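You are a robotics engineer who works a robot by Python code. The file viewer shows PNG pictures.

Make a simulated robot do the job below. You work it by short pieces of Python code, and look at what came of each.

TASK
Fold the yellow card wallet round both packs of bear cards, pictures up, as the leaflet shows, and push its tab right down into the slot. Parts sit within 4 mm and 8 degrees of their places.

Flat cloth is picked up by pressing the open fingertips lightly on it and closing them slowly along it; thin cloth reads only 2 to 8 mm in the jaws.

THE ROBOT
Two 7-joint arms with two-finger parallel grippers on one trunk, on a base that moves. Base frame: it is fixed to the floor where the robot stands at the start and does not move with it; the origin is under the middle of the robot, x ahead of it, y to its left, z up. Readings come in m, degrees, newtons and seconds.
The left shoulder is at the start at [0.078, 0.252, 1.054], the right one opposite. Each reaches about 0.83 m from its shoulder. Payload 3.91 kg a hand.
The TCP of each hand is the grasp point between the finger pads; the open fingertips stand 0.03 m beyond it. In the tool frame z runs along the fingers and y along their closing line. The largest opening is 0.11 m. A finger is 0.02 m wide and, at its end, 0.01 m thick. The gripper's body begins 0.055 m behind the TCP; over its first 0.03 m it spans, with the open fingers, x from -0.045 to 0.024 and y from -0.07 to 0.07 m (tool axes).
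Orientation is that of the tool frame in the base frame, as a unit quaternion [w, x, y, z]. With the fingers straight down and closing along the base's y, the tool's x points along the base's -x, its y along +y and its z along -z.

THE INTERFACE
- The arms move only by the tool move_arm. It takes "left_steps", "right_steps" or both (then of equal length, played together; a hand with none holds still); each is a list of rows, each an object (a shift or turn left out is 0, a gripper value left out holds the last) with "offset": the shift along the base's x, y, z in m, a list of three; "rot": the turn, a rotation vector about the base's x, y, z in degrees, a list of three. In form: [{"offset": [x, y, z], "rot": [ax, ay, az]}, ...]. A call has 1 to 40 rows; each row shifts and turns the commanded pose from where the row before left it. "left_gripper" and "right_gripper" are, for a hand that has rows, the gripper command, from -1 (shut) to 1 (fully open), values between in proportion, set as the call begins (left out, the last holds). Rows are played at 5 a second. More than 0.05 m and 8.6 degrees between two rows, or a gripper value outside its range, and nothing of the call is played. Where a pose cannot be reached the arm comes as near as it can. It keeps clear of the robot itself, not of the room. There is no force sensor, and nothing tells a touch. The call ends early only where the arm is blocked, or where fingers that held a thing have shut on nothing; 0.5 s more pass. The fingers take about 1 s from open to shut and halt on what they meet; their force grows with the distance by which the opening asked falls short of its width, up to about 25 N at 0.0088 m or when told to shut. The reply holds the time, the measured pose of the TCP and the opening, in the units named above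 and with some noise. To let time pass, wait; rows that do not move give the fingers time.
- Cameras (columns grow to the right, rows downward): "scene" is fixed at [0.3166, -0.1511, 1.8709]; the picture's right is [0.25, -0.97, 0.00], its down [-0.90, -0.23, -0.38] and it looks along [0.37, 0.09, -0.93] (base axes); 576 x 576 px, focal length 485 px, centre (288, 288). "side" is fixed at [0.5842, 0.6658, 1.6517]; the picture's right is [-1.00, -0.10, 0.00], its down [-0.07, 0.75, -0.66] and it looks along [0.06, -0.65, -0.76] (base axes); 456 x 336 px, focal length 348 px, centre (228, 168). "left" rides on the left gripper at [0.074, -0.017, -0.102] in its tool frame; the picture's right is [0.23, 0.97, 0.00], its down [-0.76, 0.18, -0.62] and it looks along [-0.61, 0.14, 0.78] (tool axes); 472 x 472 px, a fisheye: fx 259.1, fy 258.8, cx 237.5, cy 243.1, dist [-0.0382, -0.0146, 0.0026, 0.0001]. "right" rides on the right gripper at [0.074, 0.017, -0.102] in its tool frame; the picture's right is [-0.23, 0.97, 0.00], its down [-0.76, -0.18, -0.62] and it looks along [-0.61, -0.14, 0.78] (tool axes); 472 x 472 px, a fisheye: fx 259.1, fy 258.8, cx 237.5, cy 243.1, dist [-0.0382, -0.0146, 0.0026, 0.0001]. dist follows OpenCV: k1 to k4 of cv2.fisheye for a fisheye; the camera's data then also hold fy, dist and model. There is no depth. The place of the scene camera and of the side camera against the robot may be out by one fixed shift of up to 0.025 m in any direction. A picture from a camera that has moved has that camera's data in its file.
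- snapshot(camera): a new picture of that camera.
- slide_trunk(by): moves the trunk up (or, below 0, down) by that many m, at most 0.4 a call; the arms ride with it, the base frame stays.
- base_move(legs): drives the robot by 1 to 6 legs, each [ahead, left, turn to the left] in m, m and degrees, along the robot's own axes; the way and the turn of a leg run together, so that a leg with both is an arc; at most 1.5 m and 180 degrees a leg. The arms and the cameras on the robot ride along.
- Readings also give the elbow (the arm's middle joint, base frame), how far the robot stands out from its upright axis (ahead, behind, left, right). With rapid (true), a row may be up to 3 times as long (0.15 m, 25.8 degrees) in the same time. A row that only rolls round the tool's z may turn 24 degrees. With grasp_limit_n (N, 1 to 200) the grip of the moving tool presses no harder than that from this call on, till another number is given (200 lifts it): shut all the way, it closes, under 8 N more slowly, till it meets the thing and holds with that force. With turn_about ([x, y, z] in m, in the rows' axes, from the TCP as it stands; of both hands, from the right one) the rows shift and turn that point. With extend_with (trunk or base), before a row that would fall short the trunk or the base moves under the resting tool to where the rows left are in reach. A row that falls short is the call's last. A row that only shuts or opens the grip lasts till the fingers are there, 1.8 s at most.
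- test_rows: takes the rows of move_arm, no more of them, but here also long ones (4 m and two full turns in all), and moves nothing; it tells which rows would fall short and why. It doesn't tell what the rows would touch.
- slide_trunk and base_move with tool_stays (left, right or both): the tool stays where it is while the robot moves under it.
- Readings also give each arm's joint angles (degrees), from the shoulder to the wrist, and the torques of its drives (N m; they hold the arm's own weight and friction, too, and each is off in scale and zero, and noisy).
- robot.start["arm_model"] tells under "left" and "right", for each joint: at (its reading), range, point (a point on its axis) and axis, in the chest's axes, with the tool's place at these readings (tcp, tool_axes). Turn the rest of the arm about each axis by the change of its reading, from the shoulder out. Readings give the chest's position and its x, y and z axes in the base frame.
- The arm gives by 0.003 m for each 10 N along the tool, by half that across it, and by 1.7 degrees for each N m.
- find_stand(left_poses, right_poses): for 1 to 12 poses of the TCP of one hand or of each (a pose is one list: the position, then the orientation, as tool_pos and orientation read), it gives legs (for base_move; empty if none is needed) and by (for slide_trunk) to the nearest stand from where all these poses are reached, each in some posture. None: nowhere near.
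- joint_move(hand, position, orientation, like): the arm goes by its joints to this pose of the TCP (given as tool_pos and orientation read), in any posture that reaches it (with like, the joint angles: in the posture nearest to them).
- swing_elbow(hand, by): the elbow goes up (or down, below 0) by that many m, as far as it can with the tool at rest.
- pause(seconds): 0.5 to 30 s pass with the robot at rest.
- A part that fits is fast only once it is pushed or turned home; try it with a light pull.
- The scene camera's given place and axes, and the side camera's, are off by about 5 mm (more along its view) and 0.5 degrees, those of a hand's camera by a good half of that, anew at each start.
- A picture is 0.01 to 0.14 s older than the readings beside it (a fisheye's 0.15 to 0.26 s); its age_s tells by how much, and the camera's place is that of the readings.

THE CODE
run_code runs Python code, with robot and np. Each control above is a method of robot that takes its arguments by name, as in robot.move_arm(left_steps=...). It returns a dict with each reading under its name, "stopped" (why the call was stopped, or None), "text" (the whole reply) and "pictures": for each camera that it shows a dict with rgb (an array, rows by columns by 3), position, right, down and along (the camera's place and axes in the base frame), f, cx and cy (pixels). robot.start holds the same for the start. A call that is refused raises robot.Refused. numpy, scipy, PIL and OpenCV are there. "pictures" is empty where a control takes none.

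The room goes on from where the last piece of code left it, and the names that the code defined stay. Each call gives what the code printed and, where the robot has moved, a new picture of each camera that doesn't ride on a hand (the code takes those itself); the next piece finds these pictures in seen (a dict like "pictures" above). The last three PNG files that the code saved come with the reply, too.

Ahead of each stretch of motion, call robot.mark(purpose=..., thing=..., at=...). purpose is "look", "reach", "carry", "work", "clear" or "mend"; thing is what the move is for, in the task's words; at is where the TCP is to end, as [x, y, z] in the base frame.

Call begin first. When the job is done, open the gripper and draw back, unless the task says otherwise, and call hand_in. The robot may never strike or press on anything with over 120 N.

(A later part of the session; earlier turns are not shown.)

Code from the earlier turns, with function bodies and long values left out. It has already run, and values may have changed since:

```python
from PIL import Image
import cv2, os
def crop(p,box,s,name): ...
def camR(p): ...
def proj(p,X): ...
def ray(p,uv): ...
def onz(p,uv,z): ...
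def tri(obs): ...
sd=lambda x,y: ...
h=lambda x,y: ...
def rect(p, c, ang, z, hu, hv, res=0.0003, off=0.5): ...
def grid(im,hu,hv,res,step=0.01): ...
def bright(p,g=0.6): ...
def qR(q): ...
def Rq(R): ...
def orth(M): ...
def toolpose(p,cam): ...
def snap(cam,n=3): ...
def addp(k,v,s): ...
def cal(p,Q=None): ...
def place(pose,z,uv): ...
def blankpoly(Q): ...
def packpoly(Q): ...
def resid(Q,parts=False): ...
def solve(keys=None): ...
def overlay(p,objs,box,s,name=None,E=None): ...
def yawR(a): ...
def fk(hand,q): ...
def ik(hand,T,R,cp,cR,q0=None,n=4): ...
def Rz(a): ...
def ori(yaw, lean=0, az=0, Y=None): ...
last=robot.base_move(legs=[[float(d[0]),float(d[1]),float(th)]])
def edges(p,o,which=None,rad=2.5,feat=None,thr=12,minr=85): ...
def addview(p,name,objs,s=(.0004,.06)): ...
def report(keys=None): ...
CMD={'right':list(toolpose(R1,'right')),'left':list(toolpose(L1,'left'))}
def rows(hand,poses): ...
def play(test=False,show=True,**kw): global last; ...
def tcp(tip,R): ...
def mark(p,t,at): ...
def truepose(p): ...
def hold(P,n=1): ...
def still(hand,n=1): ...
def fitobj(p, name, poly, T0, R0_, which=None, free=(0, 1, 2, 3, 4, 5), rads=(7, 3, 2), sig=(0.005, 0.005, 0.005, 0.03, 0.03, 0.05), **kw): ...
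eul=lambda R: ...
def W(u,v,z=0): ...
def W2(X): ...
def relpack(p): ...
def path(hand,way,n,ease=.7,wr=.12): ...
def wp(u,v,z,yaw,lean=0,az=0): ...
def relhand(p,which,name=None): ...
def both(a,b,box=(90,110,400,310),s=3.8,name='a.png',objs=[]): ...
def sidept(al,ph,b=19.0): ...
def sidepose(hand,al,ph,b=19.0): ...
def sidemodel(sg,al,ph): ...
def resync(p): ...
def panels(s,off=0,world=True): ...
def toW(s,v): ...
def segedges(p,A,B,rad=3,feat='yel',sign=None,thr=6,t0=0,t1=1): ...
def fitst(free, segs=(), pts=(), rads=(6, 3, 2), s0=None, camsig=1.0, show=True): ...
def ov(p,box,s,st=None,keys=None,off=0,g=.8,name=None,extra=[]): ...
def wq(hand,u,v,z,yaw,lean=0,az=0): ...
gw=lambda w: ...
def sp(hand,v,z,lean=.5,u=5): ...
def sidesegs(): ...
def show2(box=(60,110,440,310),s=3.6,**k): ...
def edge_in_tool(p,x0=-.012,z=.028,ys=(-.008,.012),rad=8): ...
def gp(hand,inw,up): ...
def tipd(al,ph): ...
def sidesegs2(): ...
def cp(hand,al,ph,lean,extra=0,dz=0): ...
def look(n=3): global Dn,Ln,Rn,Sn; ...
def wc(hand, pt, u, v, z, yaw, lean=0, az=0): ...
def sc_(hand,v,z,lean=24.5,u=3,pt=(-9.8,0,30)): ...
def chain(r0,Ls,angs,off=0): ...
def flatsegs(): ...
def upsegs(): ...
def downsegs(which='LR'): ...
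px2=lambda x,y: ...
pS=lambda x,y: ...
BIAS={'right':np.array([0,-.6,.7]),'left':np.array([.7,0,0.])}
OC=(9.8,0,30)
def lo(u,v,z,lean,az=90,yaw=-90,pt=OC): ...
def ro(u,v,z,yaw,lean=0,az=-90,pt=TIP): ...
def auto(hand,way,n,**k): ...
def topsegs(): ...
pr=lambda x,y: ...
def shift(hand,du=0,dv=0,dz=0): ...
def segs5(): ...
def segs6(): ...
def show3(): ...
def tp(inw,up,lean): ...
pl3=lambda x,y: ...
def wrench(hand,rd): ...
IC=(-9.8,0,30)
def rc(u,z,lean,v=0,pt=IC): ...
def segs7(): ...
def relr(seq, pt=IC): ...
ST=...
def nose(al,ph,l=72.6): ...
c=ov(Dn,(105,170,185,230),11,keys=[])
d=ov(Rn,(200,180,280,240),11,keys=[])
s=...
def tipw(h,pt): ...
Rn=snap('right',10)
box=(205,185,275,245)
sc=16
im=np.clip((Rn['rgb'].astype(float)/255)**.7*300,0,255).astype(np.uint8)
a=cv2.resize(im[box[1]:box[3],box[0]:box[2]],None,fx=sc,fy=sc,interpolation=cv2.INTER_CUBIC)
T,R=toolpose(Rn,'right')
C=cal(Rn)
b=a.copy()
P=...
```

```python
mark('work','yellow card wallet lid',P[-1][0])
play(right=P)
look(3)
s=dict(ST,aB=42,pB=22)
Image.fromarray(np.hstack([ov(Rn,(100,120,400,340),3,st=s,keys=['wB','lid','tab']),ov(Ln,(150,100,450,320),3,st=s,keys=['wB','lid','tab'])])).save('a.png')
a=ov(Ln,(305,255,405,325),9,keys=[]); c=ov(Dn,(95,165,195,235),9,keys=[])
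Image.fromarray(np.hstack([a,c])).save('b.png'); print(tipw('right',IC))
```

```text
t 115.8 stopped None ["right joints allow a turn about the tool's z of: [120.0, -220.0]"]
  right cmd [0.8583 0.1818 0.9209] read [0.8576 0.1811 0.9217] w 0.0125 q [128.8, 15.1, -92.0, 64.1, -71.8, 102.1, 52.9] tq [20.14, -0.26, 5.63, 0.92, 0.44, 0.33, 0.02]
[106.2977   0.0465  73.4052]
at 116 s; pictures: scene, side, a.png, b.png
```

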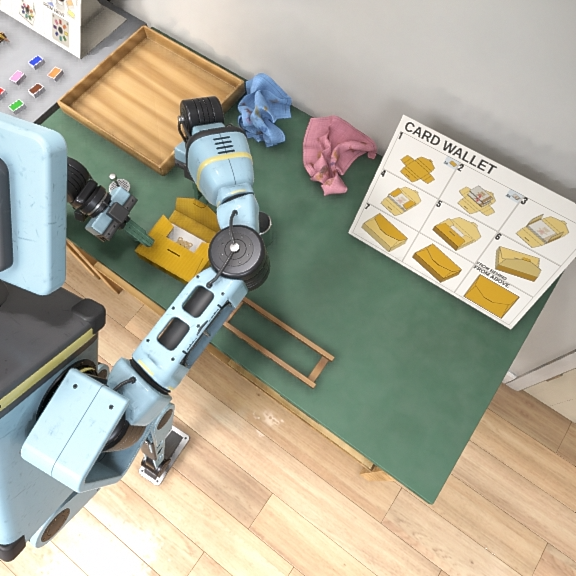

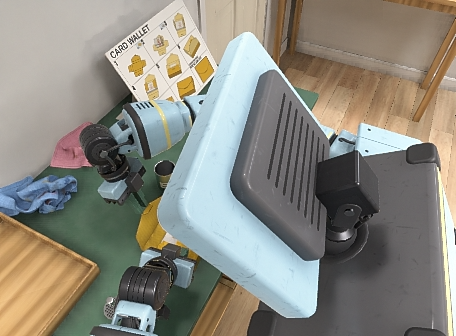

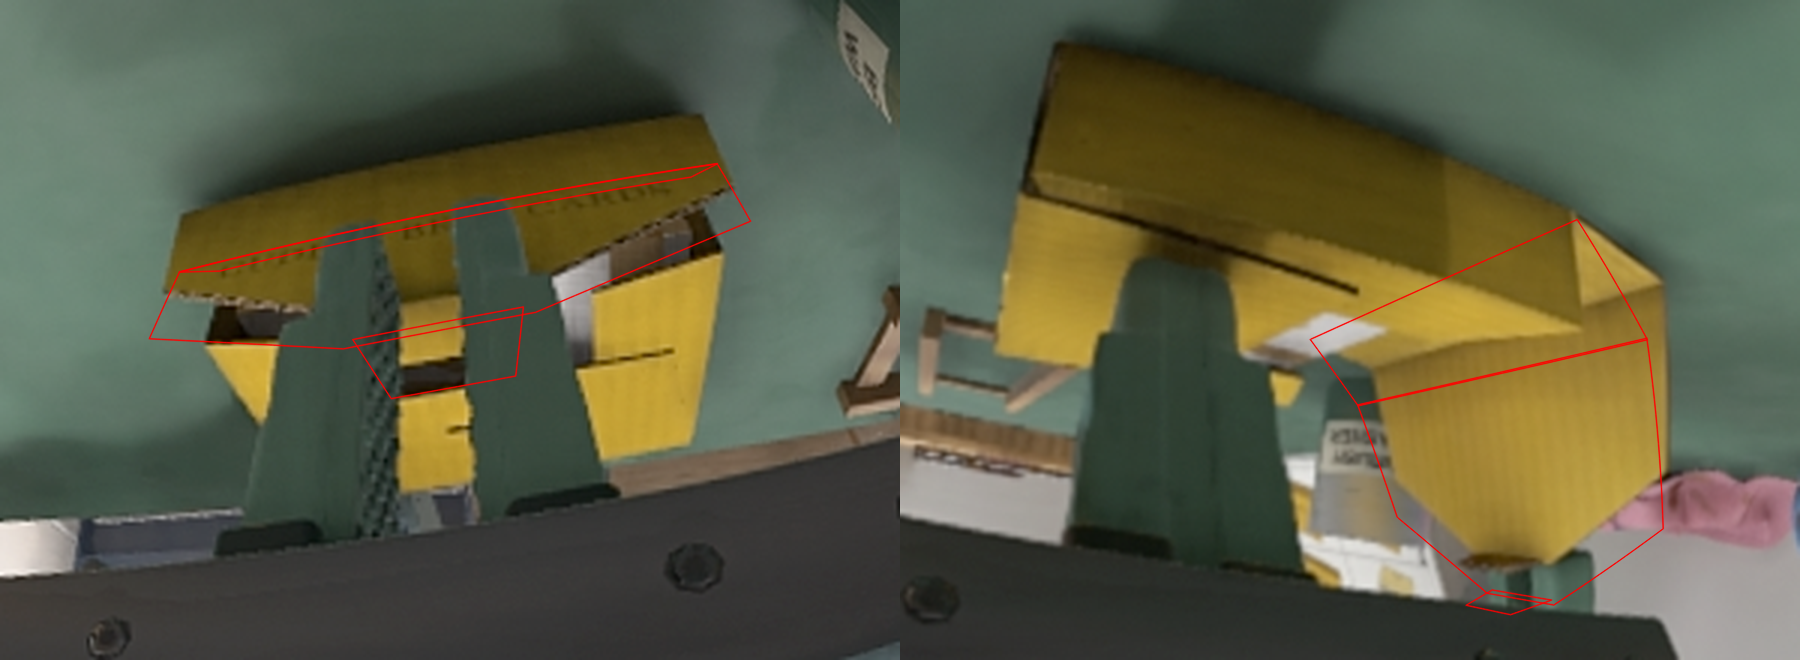

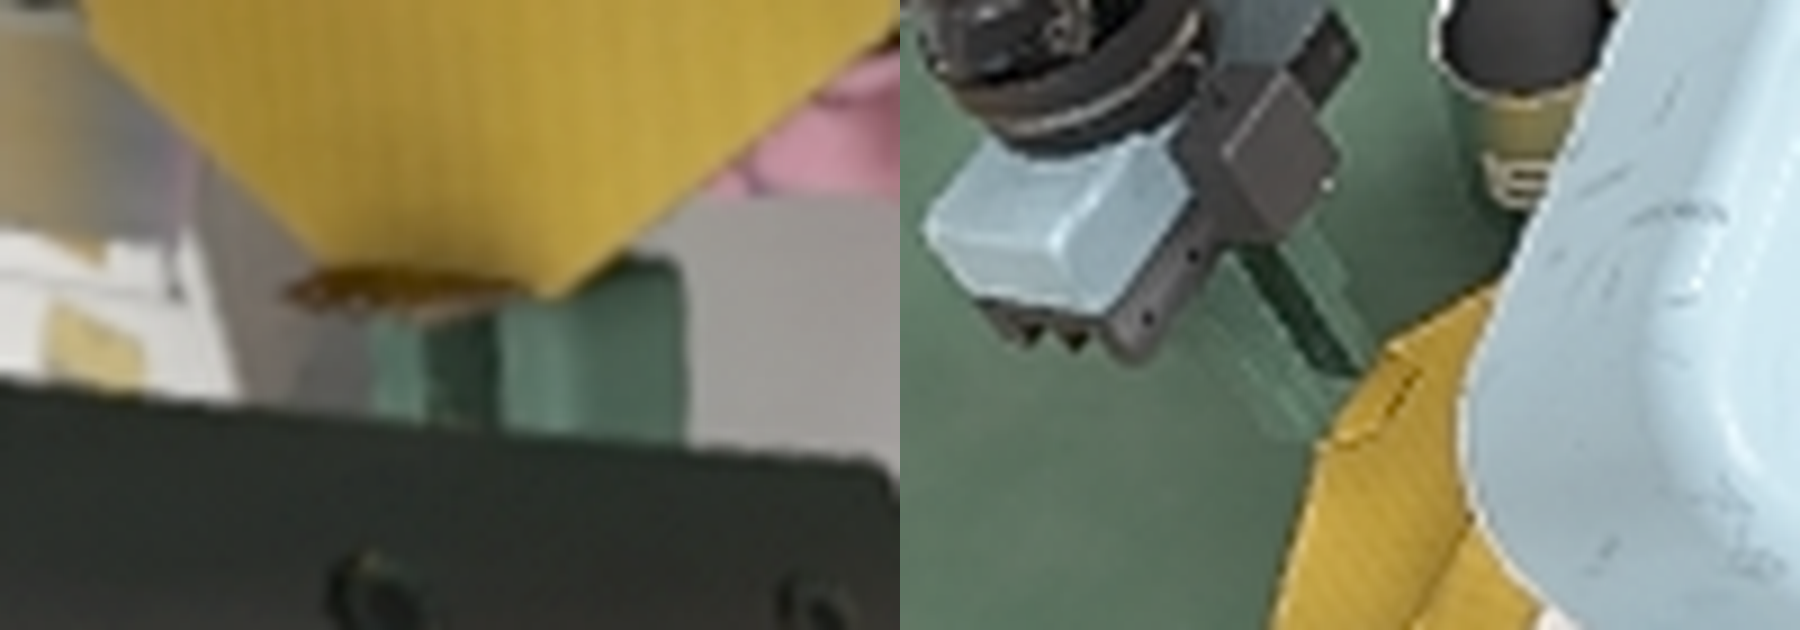

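```python
def segsL(): return [(Ln,'wL',2,2),(Ln,'wL',3,2),(Ln,'fF',2,2),(Ln,'fF',3,2)]
s=fitst(['du','dv','yaw','aB','pB','aL','pF'],segs=segsL()+[(Ln,'lid',0,1),(Ln,'lid',1,0),(Ln,'lid',3,0),(Ln,'wB',0,0),(Rn,'lid',0,2),(Rn,'lid',4,2),(Rn,'lid',5,2)],s0=dict(ST,aB=14,pB=60),rads=(8,6,3,2))
print(nose(s['aB'],s['pB']))
show2(st=s,keys=['wB','lid','tab','slot'],off=2)
```

```text
du=-6.3(1.1) dv=-4.9(0.7) yaw=-3.8(0.2) aB=9.9(0.6) pB=63.7(0.9) aL=83.1(1.2) pF=91.3(0.3) | n 11 rms 0.82
   left shift [ 0.8  0.1 -0.4] tip in wallet [-24.   53.3  37.2] bias [-0.9  0.6  3.1]
   right shift [-0.8 -0.1  0. ] tip in wallet [120.    1.9  71.2] bias [ 0.9 -0.4  1.5]
[109.9167  74.1961]
at 116 s; pictures: a.png
```

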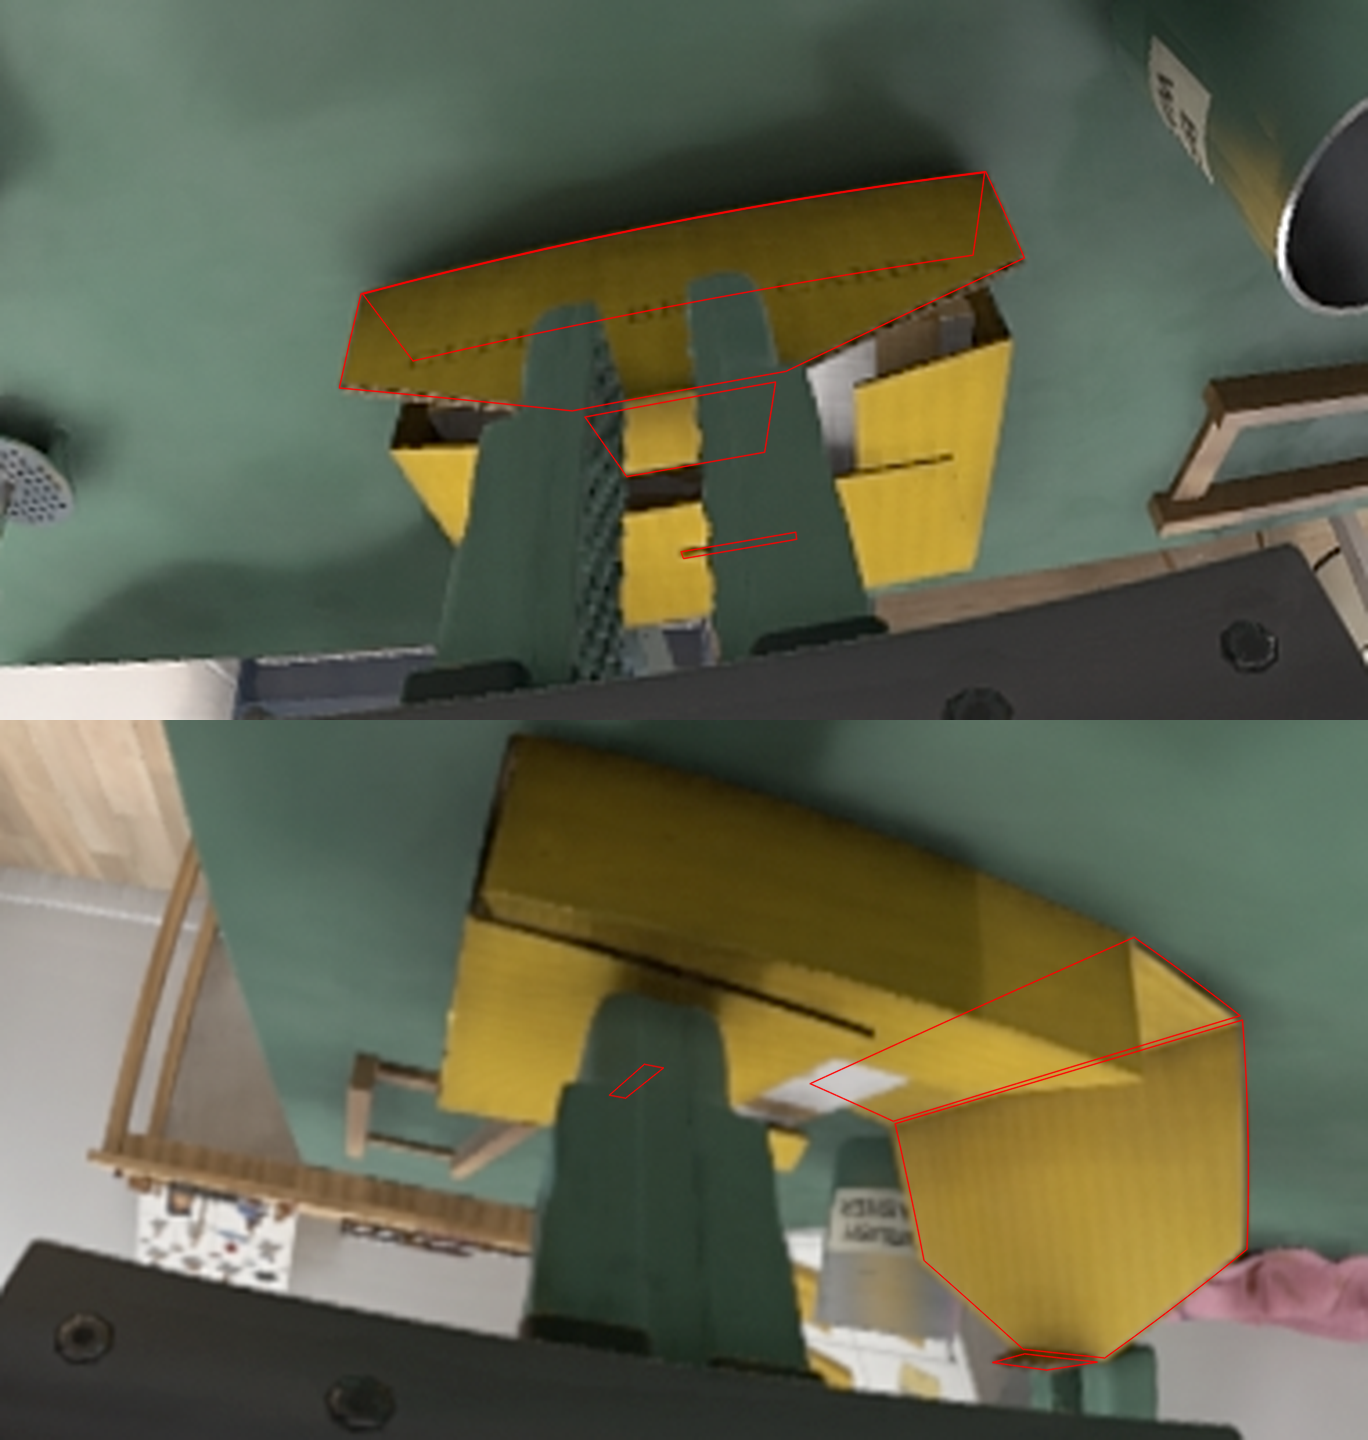

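```python
ST.update({k:s[k] for k in('du','dv','yaw','aB','pB')})
def lip(al,ph):
    th=np.radians(al+ph); return nose(al,ph)+np.array([np.sin(th),-np.cos(th)])
l0=lip(ST['aB'],ST['pB'])
def lidway(seq):
    return relr([(*(lambda d:(d[0],0,d[1]))(lip(a,p)-l0),e) for a,p,e in seq])
full=[(20,64.3,0),(32,65,0),(45,66.5,0),(58,68,0),(72,70,2),(86,72,4),(90,80,8),(90,90,16)]
for a,p,e in full: print(a,p,lip(a,p).round(1))
P=auto('right',lidway(full),14)
play(right=P,test=True)
```

```text
20 64.3 [96.  82.3]
32 65 [77.  88.5]
45 66.5 [54.6 90. ]
58 68 [32.6 86. ]
72 70 [10.7 75.5]
86 72 [-7.5 59.6]
90 80 [-14.1  45.2]
90 90 [-15.4  32.6]
right_steps 14 max 0.02145304198164522 3.2241537048857065
every row is in reach
at 116 s; pictures: scene, side
```

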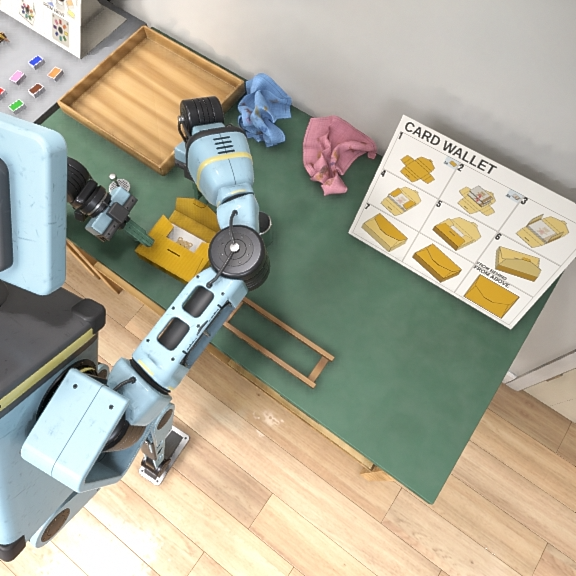

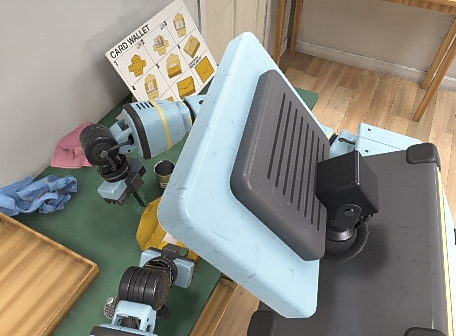

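```python
P=auto('right',lidway(full[:4]),10)
mark('work','yellow card wallet lid',P[-1][0])
play(right=P)
look(3)
s=dict(ST,aB=58,pB=68)
show2(st=s,keys=['wB','lid','tab','slot'],off=2,box=(60,110,440,330))
a=ov(Sn,(110,190,250,300),7,keys=[]); c=ov(Dn,(95,165,235,275),7,keys=[])
Image.fromarray(np.hstack([a,c])).save('b.png'); print(tipw('right',IC))
```

```text
t 118.2 stopped None ["right joints allow a turn about the tool's z of: [130.0, -240.0]"]
  right cmd [0.7832 0.2039 0.933 ] read [0.7823 0.2034 0.9316] w 0.0126 q [129.7, 23.5, -90.0, 88.0, -68.7, 99.1, 68.5] tq [19.41, -0.78, 7.15, -0.27, 0.11, 0.1, 0.06]
[31.0447  1.201  85.4616]
at 118 s; pictures: scene, side, a.png, b.png
```

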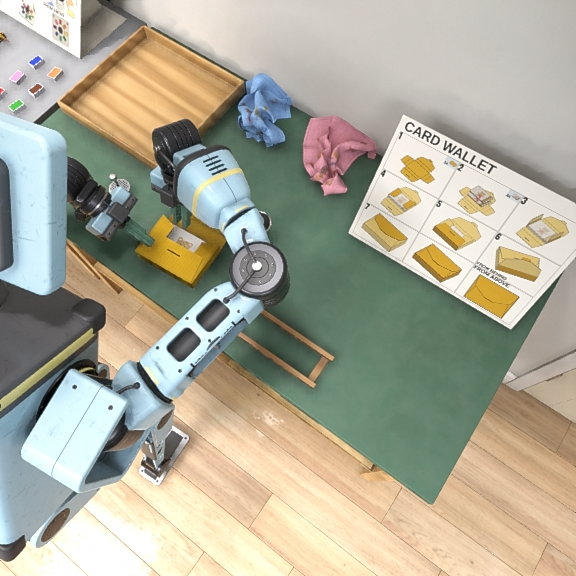

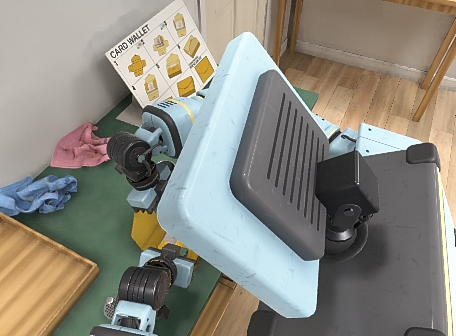

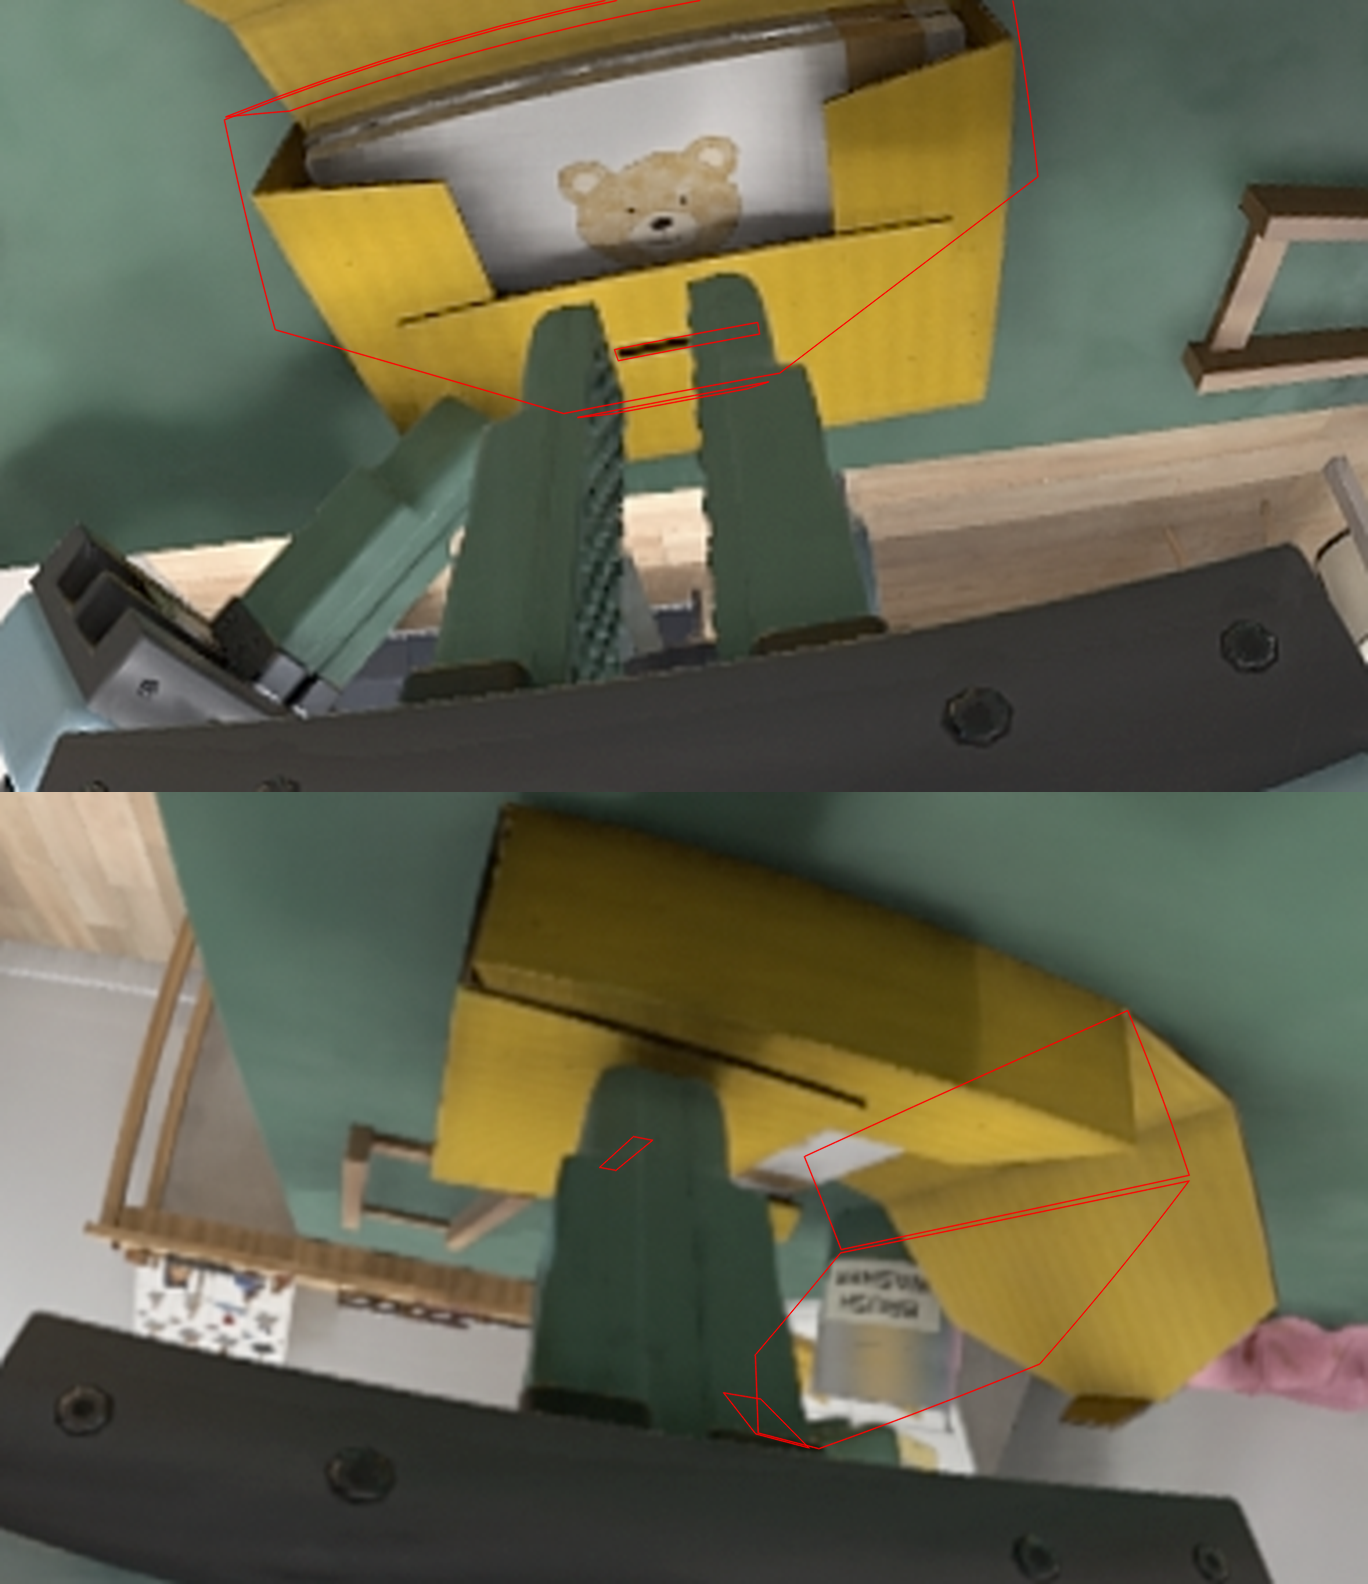

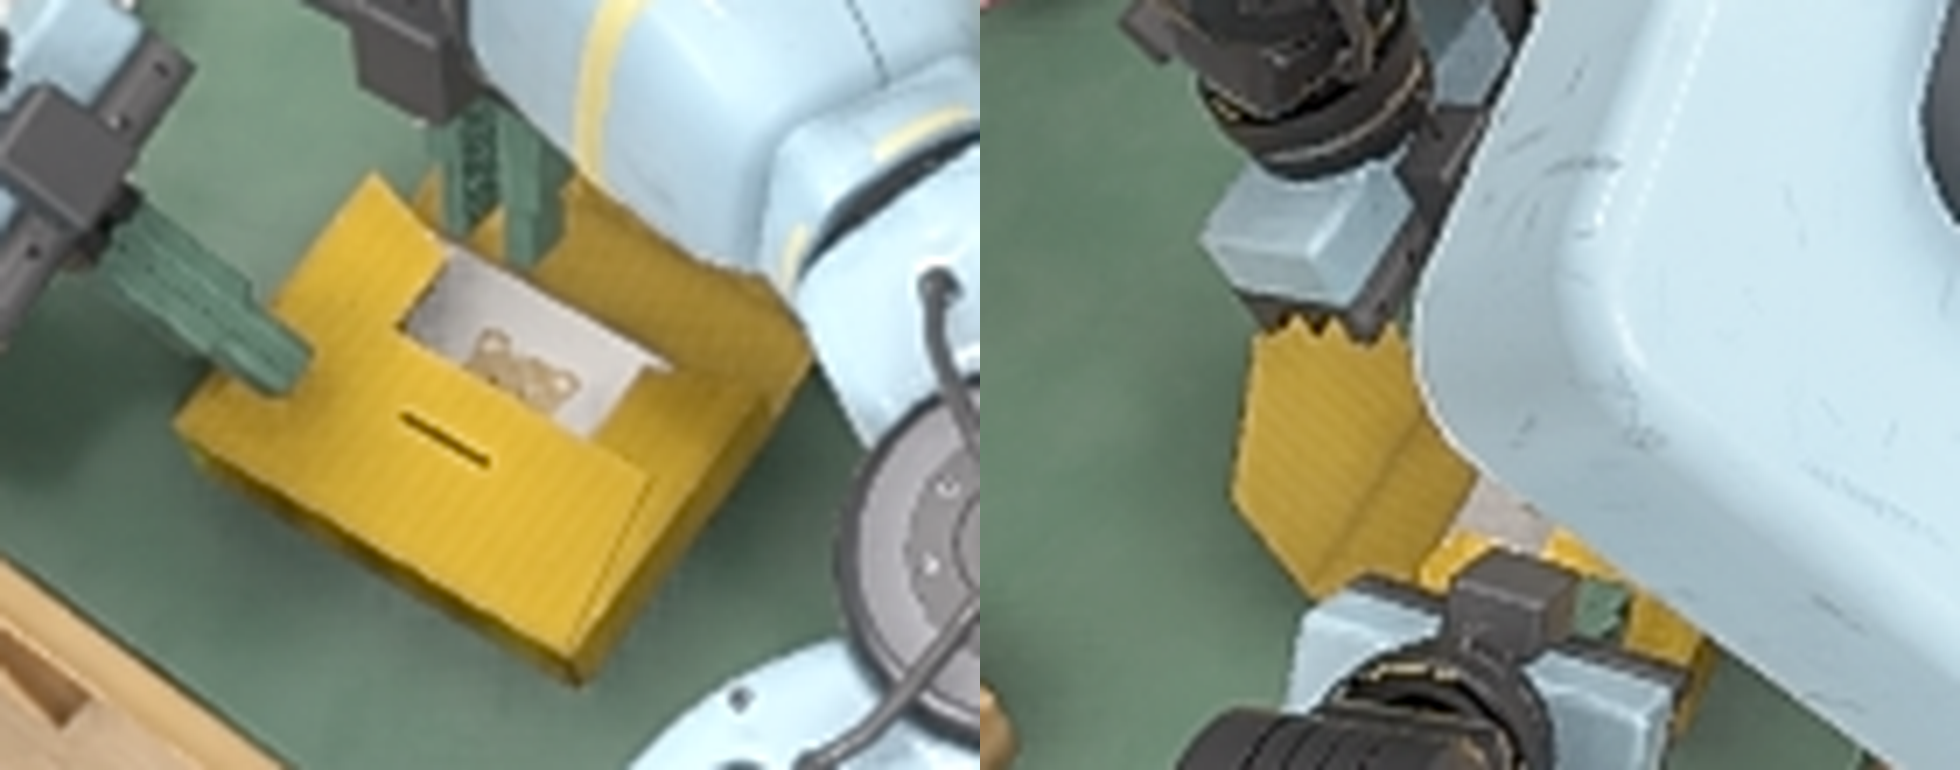

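```python
look(6)
s0=fitst(['aB','pB'],pts=[(Ln,'lid',0,1,np.array([60+1234/3.6,110+(1100-792)/3.6])),(Ln,'lid',1,1,np.array([60+1277/3.6,110+(1303-792)/3.6])),(Ln,'lid',2,1,np.array([60+1165/3.6,110+(1402-792)/3.6]))])
s=fitst(['du','dv','yaw','aB','pB','tB','aL','pL','aR','pR','aF','pF'],segs=segsL()+[(Ln,'lid',0,1),(Ln,'lid',1,0),(Ln,'lid',3,0),(Ln,'wB',0,0),(Ln,'tab',1,1),(Ln,'tab',2,0),
 (Rn,'fL',2,2),(Rn,'fL',3,2,dict(t0=.05,t1=.7)),(Rn,'fR',0,2),(Rn,'fR',3,2),(Rn,'fF',1,2),(Rn,'fF',3,2,dict(t0=.75,t1=.97)),(Rn,'fL',1,2,dict(t0=.62,t1=.97)),(Rn,'fR',1,2,dict(t0=.03,t1=.38))],s0=s0,rads=(5,3,2))
print(nose(s['aB'],s['pB']))
show2(st=s,keys=['wB','lid','tab','slot','fL','fR','fF','wL','wR'],off=2,box=(60,70,440,310))
Image.fromarray(Rn['rgb'].astype(np.uint8)).resize((944,944)).save('b.png')
```

```text
aB=13.5(2.2) pB=38.4(2.8) | n 0 rms 0.73
   left shift [0.4 0.2 0.1] tip in wallet [-22.3  53.2  36.6] bias [0.7 0.4 2.5]
du=-5.9(0.8) dv=-4.9(1.0) yaw=-4.1(0.1) aB=13.7(0.8) pB=38.6(1.2) tB=92.0(1.6) aL=83.0(1.3) pL=100.1(1.9) aR=89.3(1.8) pR=94.0(2.3) aF=91.3(0.8) pF=90.3(0.9) | n 18 rms 0.72
   left shift [-0.2  0.6 -0.1] tip in wallet [-22.2  52.7  36.8] bias [ 1.4 -0.   2.7]
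   right shift [ 0.2 -0.6  1.2] tip in wallet [39.9  1.5 80.7] bias [-0.6 -0.8 -1. ]
[133.2039  64.2255]
at 118 s; pictures: a.png, b.png
```

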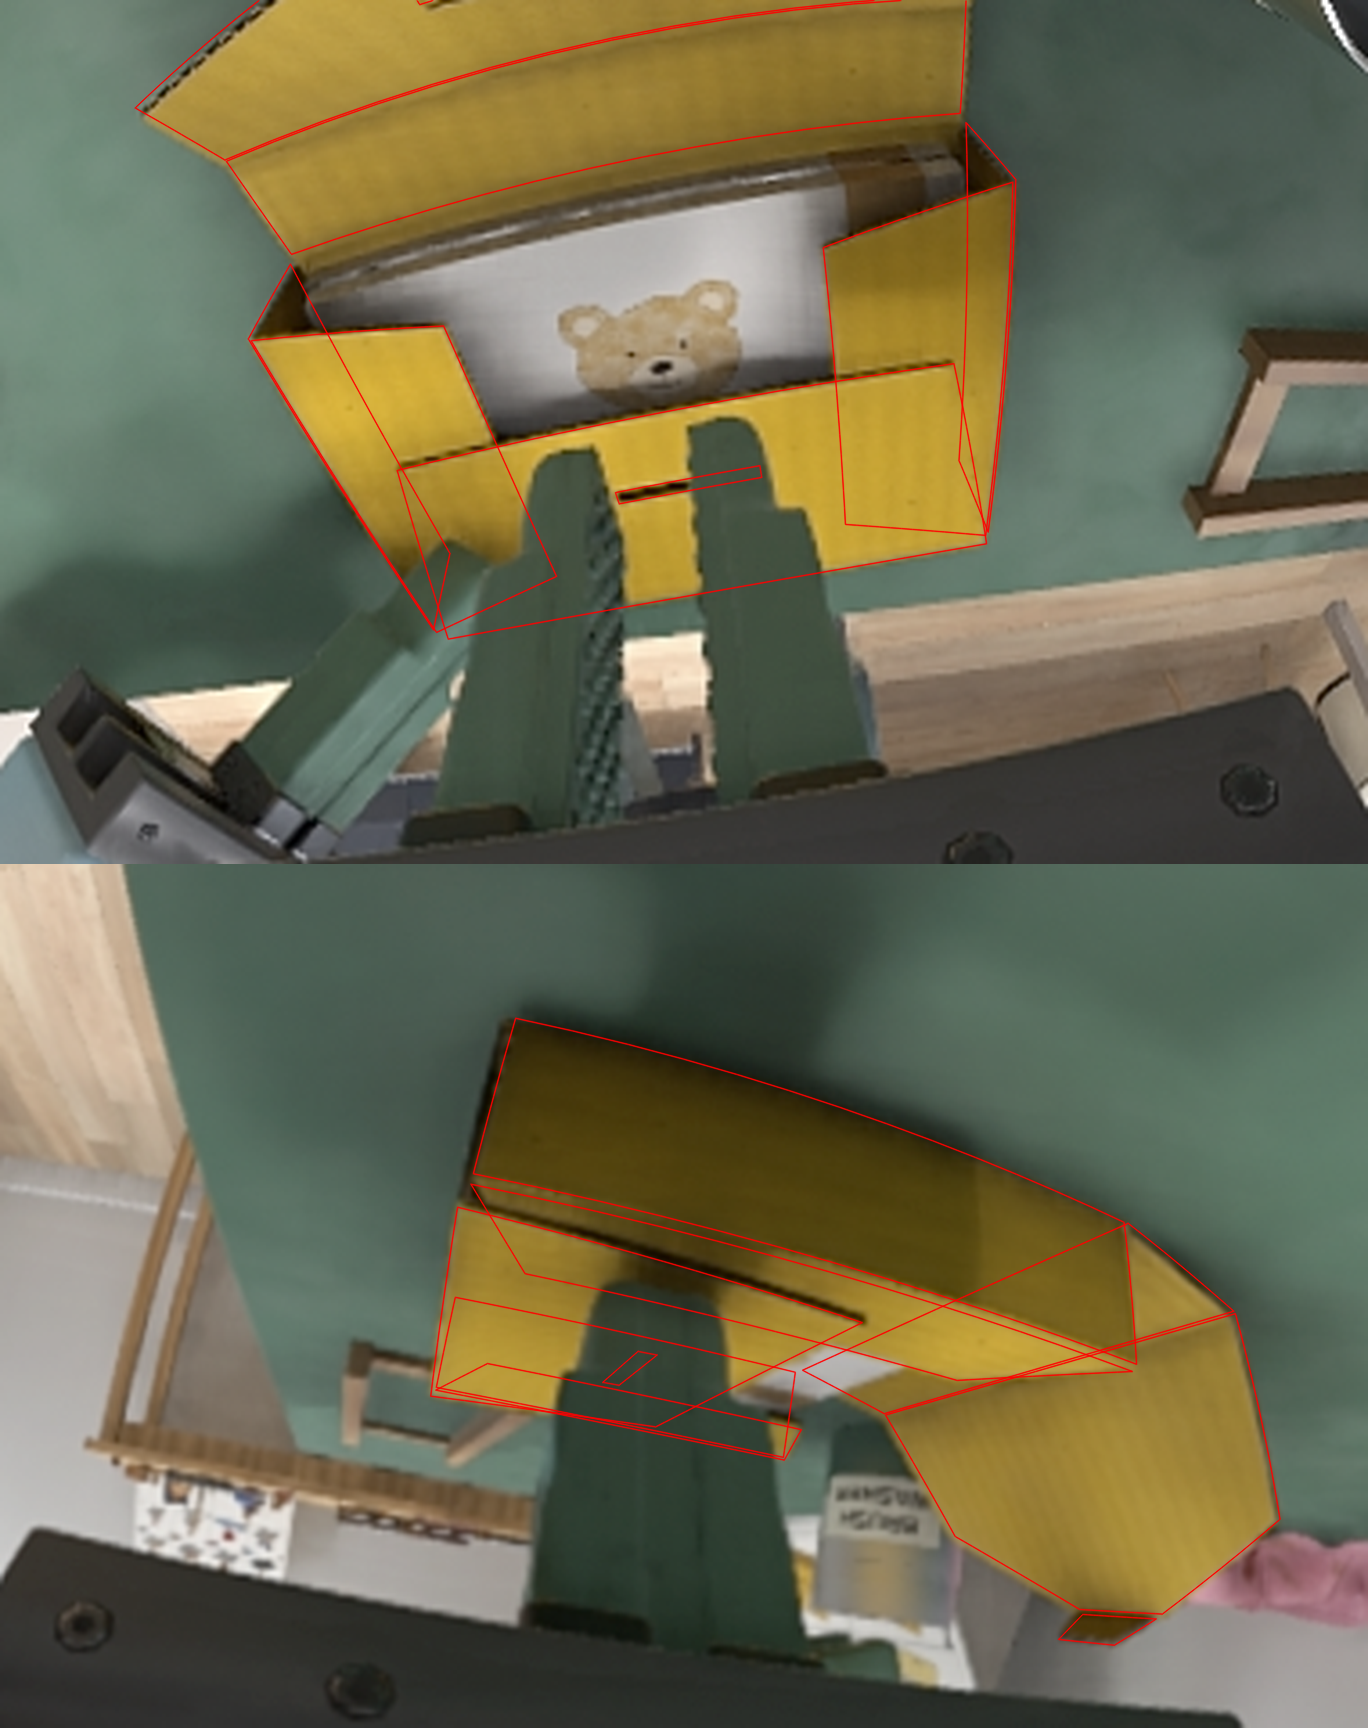

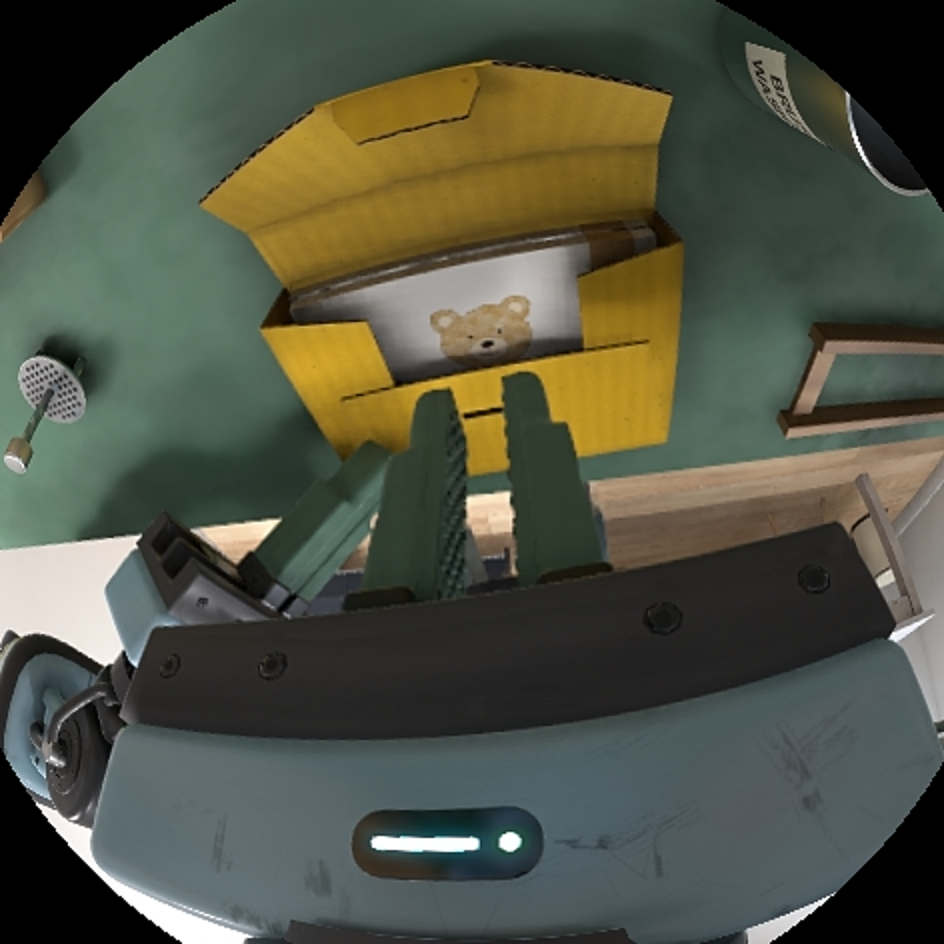

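```python
RS=[(Rn,'fL',2,2),(Rn,'fL',3,2,dict(t0=.05,t1=.7)),(Rn,'fR',0,2),(Rn,'fR',3,2),(Rn,'fF',1,2),(Rn,'fF',3,2,dict(t0=.75,t1=.97)),(Rn,'fL',1,2,dict(t0=.62,t1=.97)),(Rn,'fR',1,2,dict(t0=.03,t1=.38))]
s=fitst(['du','dv','yaw','aB','pB','tB','aL','pL','aR','pR','aF','pF'],segs=segsL()+[(Ln,'lid',0,1),(Ln,'lid',1,0),(Ln,'lid',3,0),(Ln,'wB',0,0),(Ln,'tab',1,1),(Ln,'tab',2,0)]+RS+[(Rn,'lid',0,0),(Rn,'lid',4,0),(Rn,'lid',1,0),(Rn,'lid',3,0),(Rn,'tab',1,2)],s0=s,rads=(3,2,1.5))
print(nose(s['aB'],s['pB']))
a=ov(Rn,(140,15,290,95),12,st=s,keys=['lid','tab'],off=2); b=ov(Rn,(140,15,290,95),12,st=s,keys=[],off=2)
Image.fromarray(np.vstack([a,b])).save('a.png')
ST.update(s)
def corner(al,ph,l=60):
    th=np.radians(al+ph); return nose(al,ph,l)+np.array([np.sin(th),-np.cos(th)])
BIAS['right']=np.array([0,-.6,.5])
wayA=[rc(80,90,-16,1),rc(124,87,-16,1),rc(141,77,-16,1),rc(142,63,-16,1),rc(136,52,-16,1)]
PA=auto('right',wayA,11,ease=.6)
play(right=PA,test=True)
```

```text
du=-6.3(0.8) dv=-5.0(1.0) yaw=-4.2(0.1) aB=13.8(0.5) pB=38.4(0.8) tB=91.5(1.2) aL=82.1(0.7) pL=101.6(1.4) aR=89.3(0.7) pR=95.2(1.6) aF=91.6(0.7) pF=90.0(0.8) | n 23 rms 0.78
   left shift [-0.   0.7 -0. ] tip in wallet [-22.1  52.7  36.8] bias [ 1.2 -0.1  2.6]
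   right shift [ 0.  -0.7  0.7] tip in wallet [40.5  1.7 81.2] bias [-0.4 -0.7 -0.5]
[133.3924  64.1138]
right_steps 11 max 0.020968975798946042 0.3741980902157807
every row is in reach
at 118 s; pictures: scene, side, a.png
```

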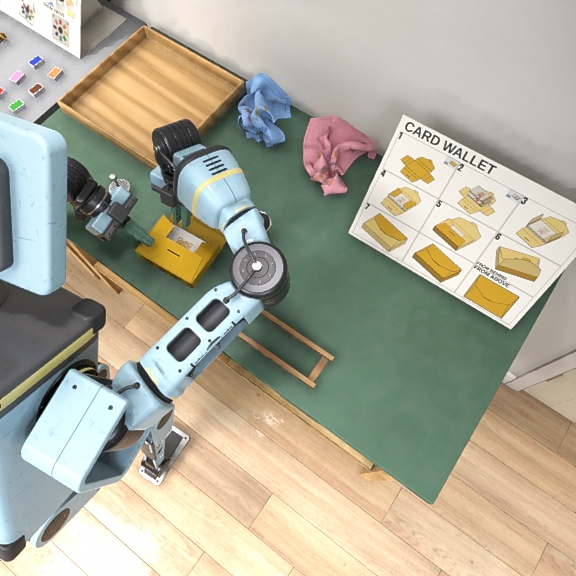

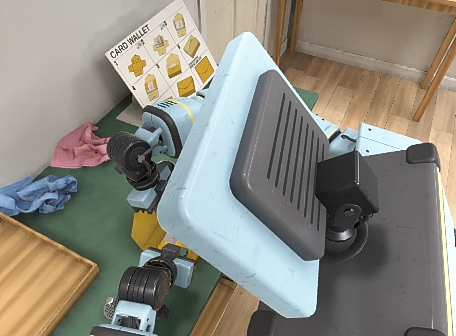

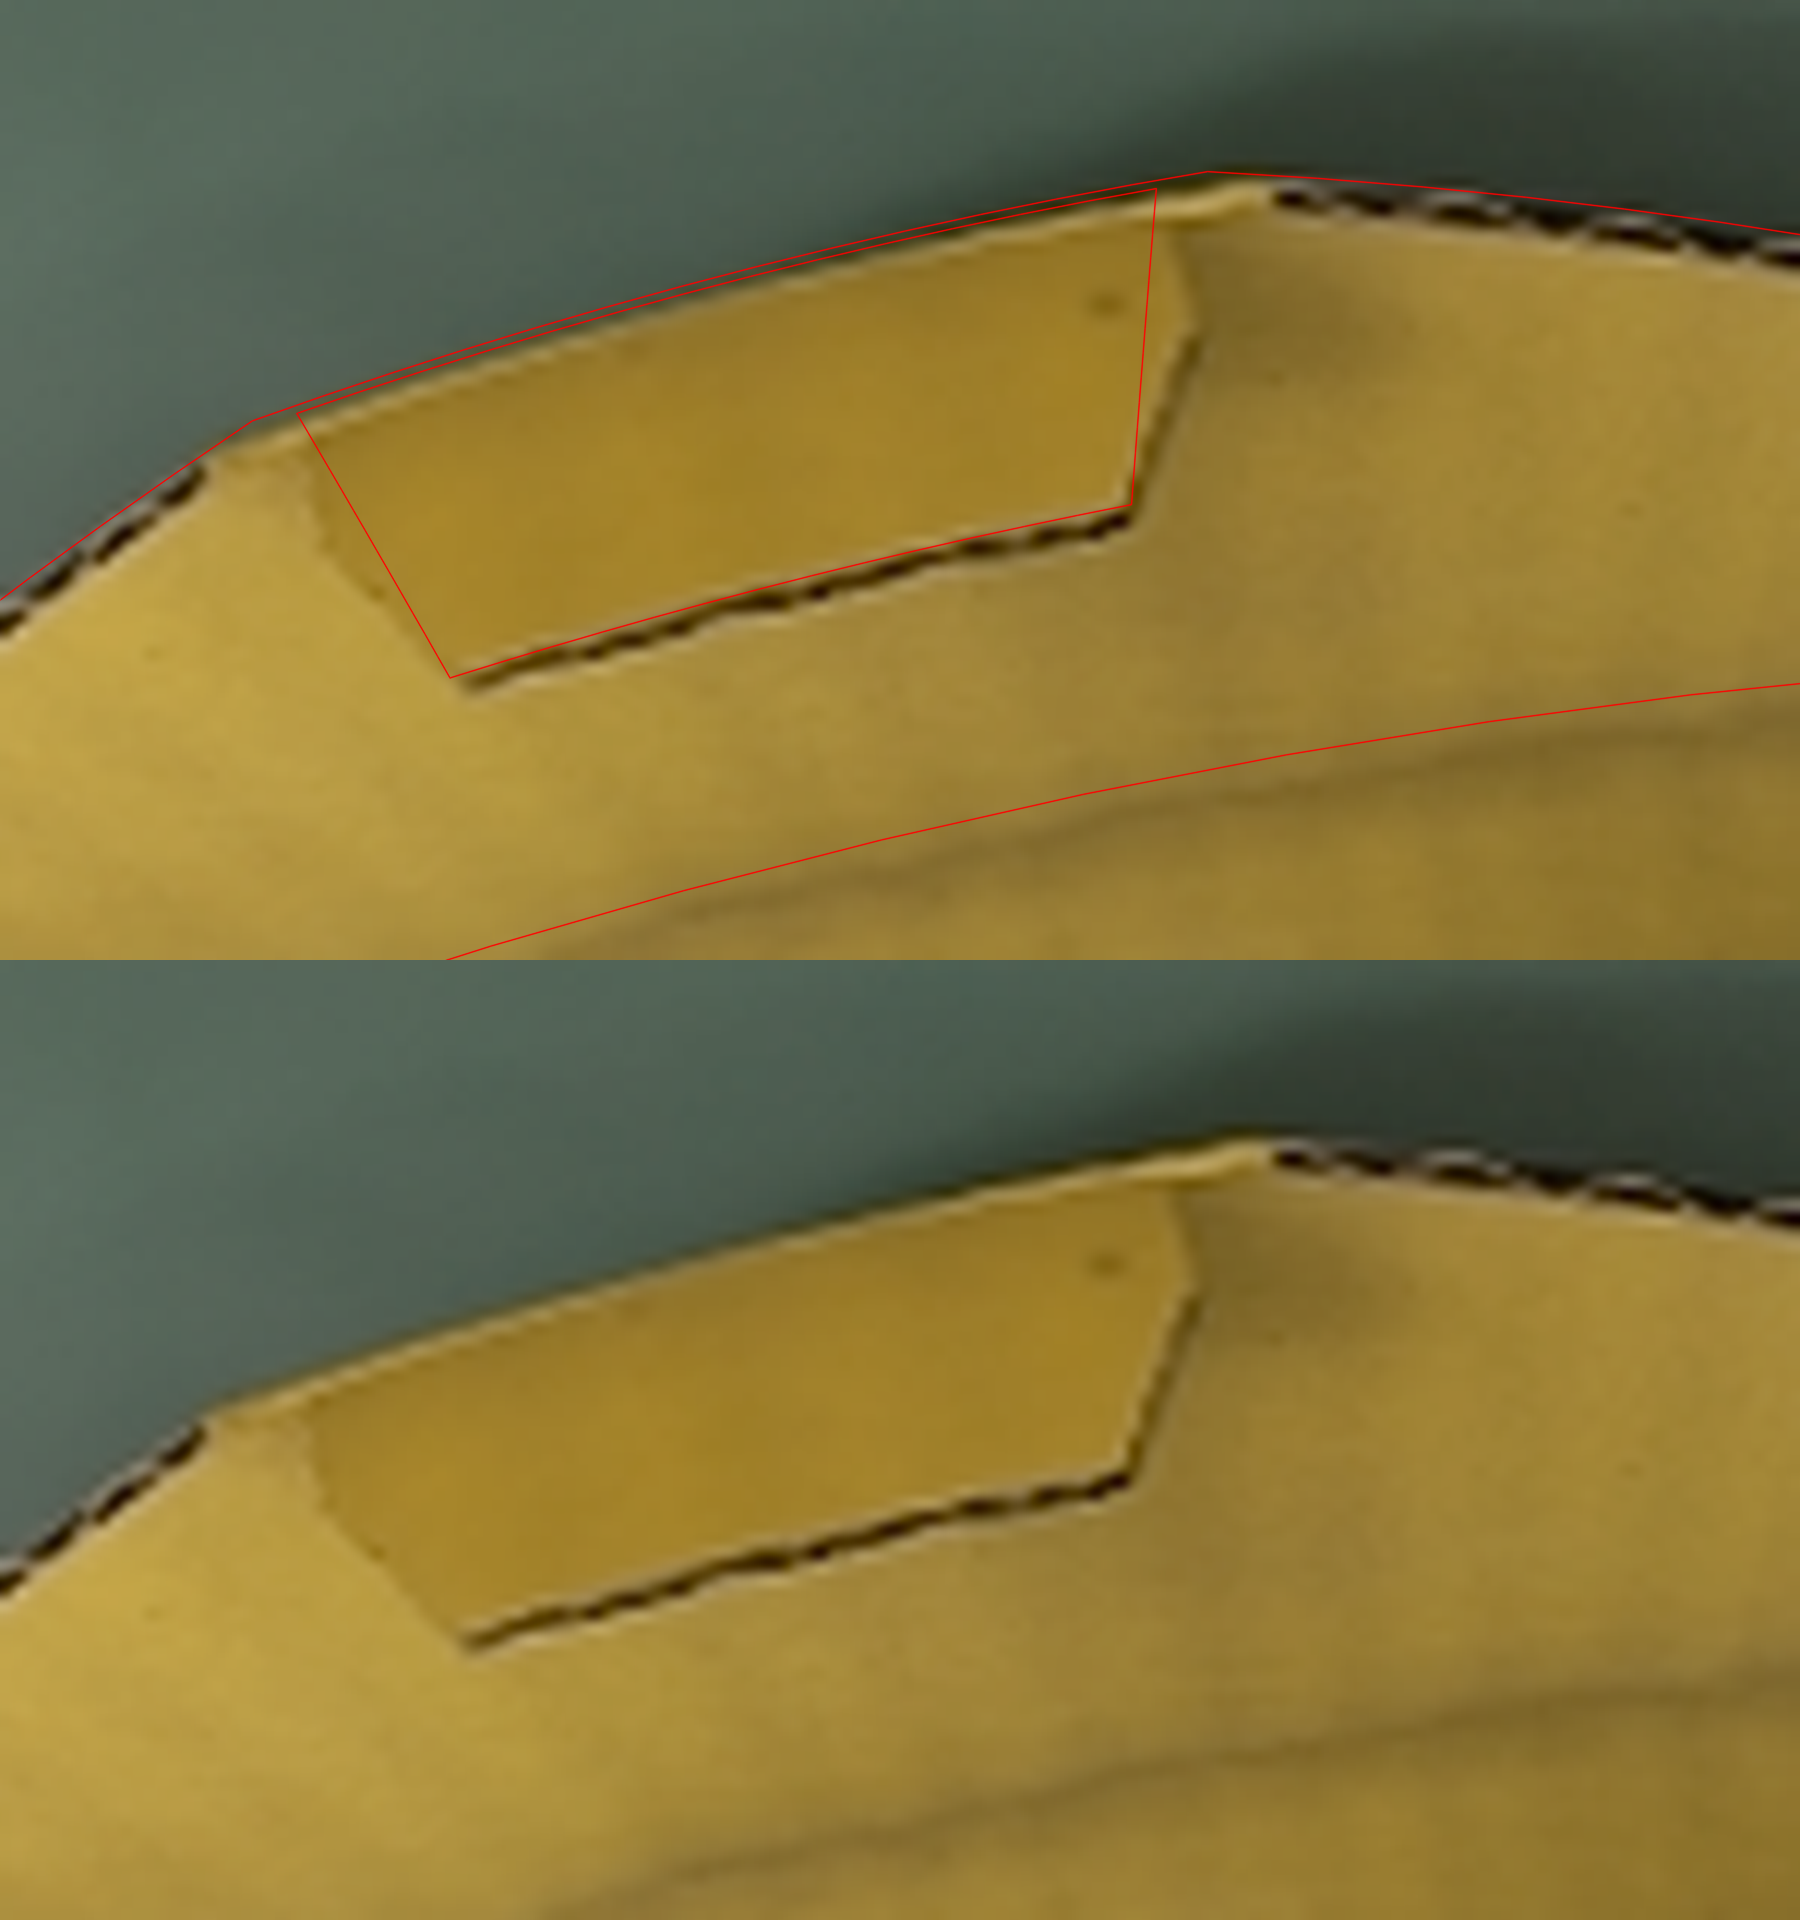

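```python
mark('mend','yellow card wallet lid',PA[-1][0])
play(right=PA)
Ra=snap('right',1); La=snap('left',1)
wayB=[rc(130.5,51.5,-16,1),rc(116,63.5,-16,1),rc(*corner(25.5,48.5),-16,1),rc(*corner(37,54),-14,1),rc(*corner(50,59),-11,1)]
PB=auto('right',wayB,10,ease=.6)
mark('work','yellow card wallet lid',PB[-1][0])
play(right=PB)
look(3)
s=dict(ST,aB=50,pB=59)
show2(st=s,keys=['wB','lid','tab','slot'],off=2,box=(60,90,440,330))
Image.fromarray(np.hstack([ov(Ra,(160,150,340,280),5,keys=[]),ov(La,(270,200,450,330),5,keys=[])])).save('b.png')
```

```text
t 120.7 stopped None ["right joints allow a turn about the tool's z of: [130.0, -220.0]"]
  right cmd [0.8831 0.173  0.9   ] read [0.8831 0.1724 0.8996] w 0.0126 q [126.2, 11.2, -92.2, 53.8, -74.6, 102.0, 46.9] tq [22.5, -0.04, 5.59, 0.12, 0.08, 0.1, 0.09]
t 123.9 stopped None ["right joints allow a turn about the tool's z of: [110.0, -240.0]"]
  right cmd [0.8076 0.1956 0.9305] read [0.8076 0.1966 0.9304] w 0.0126 q [131.0, 22.8, -91.4, 85.5, -72.4, 96.9, 67.0] tq [20.07, -0.8, 7.25, 0.33, 0.22, 0.15, 0.09]
at 124 s; pictures: scene, side, a.png, b.png
```

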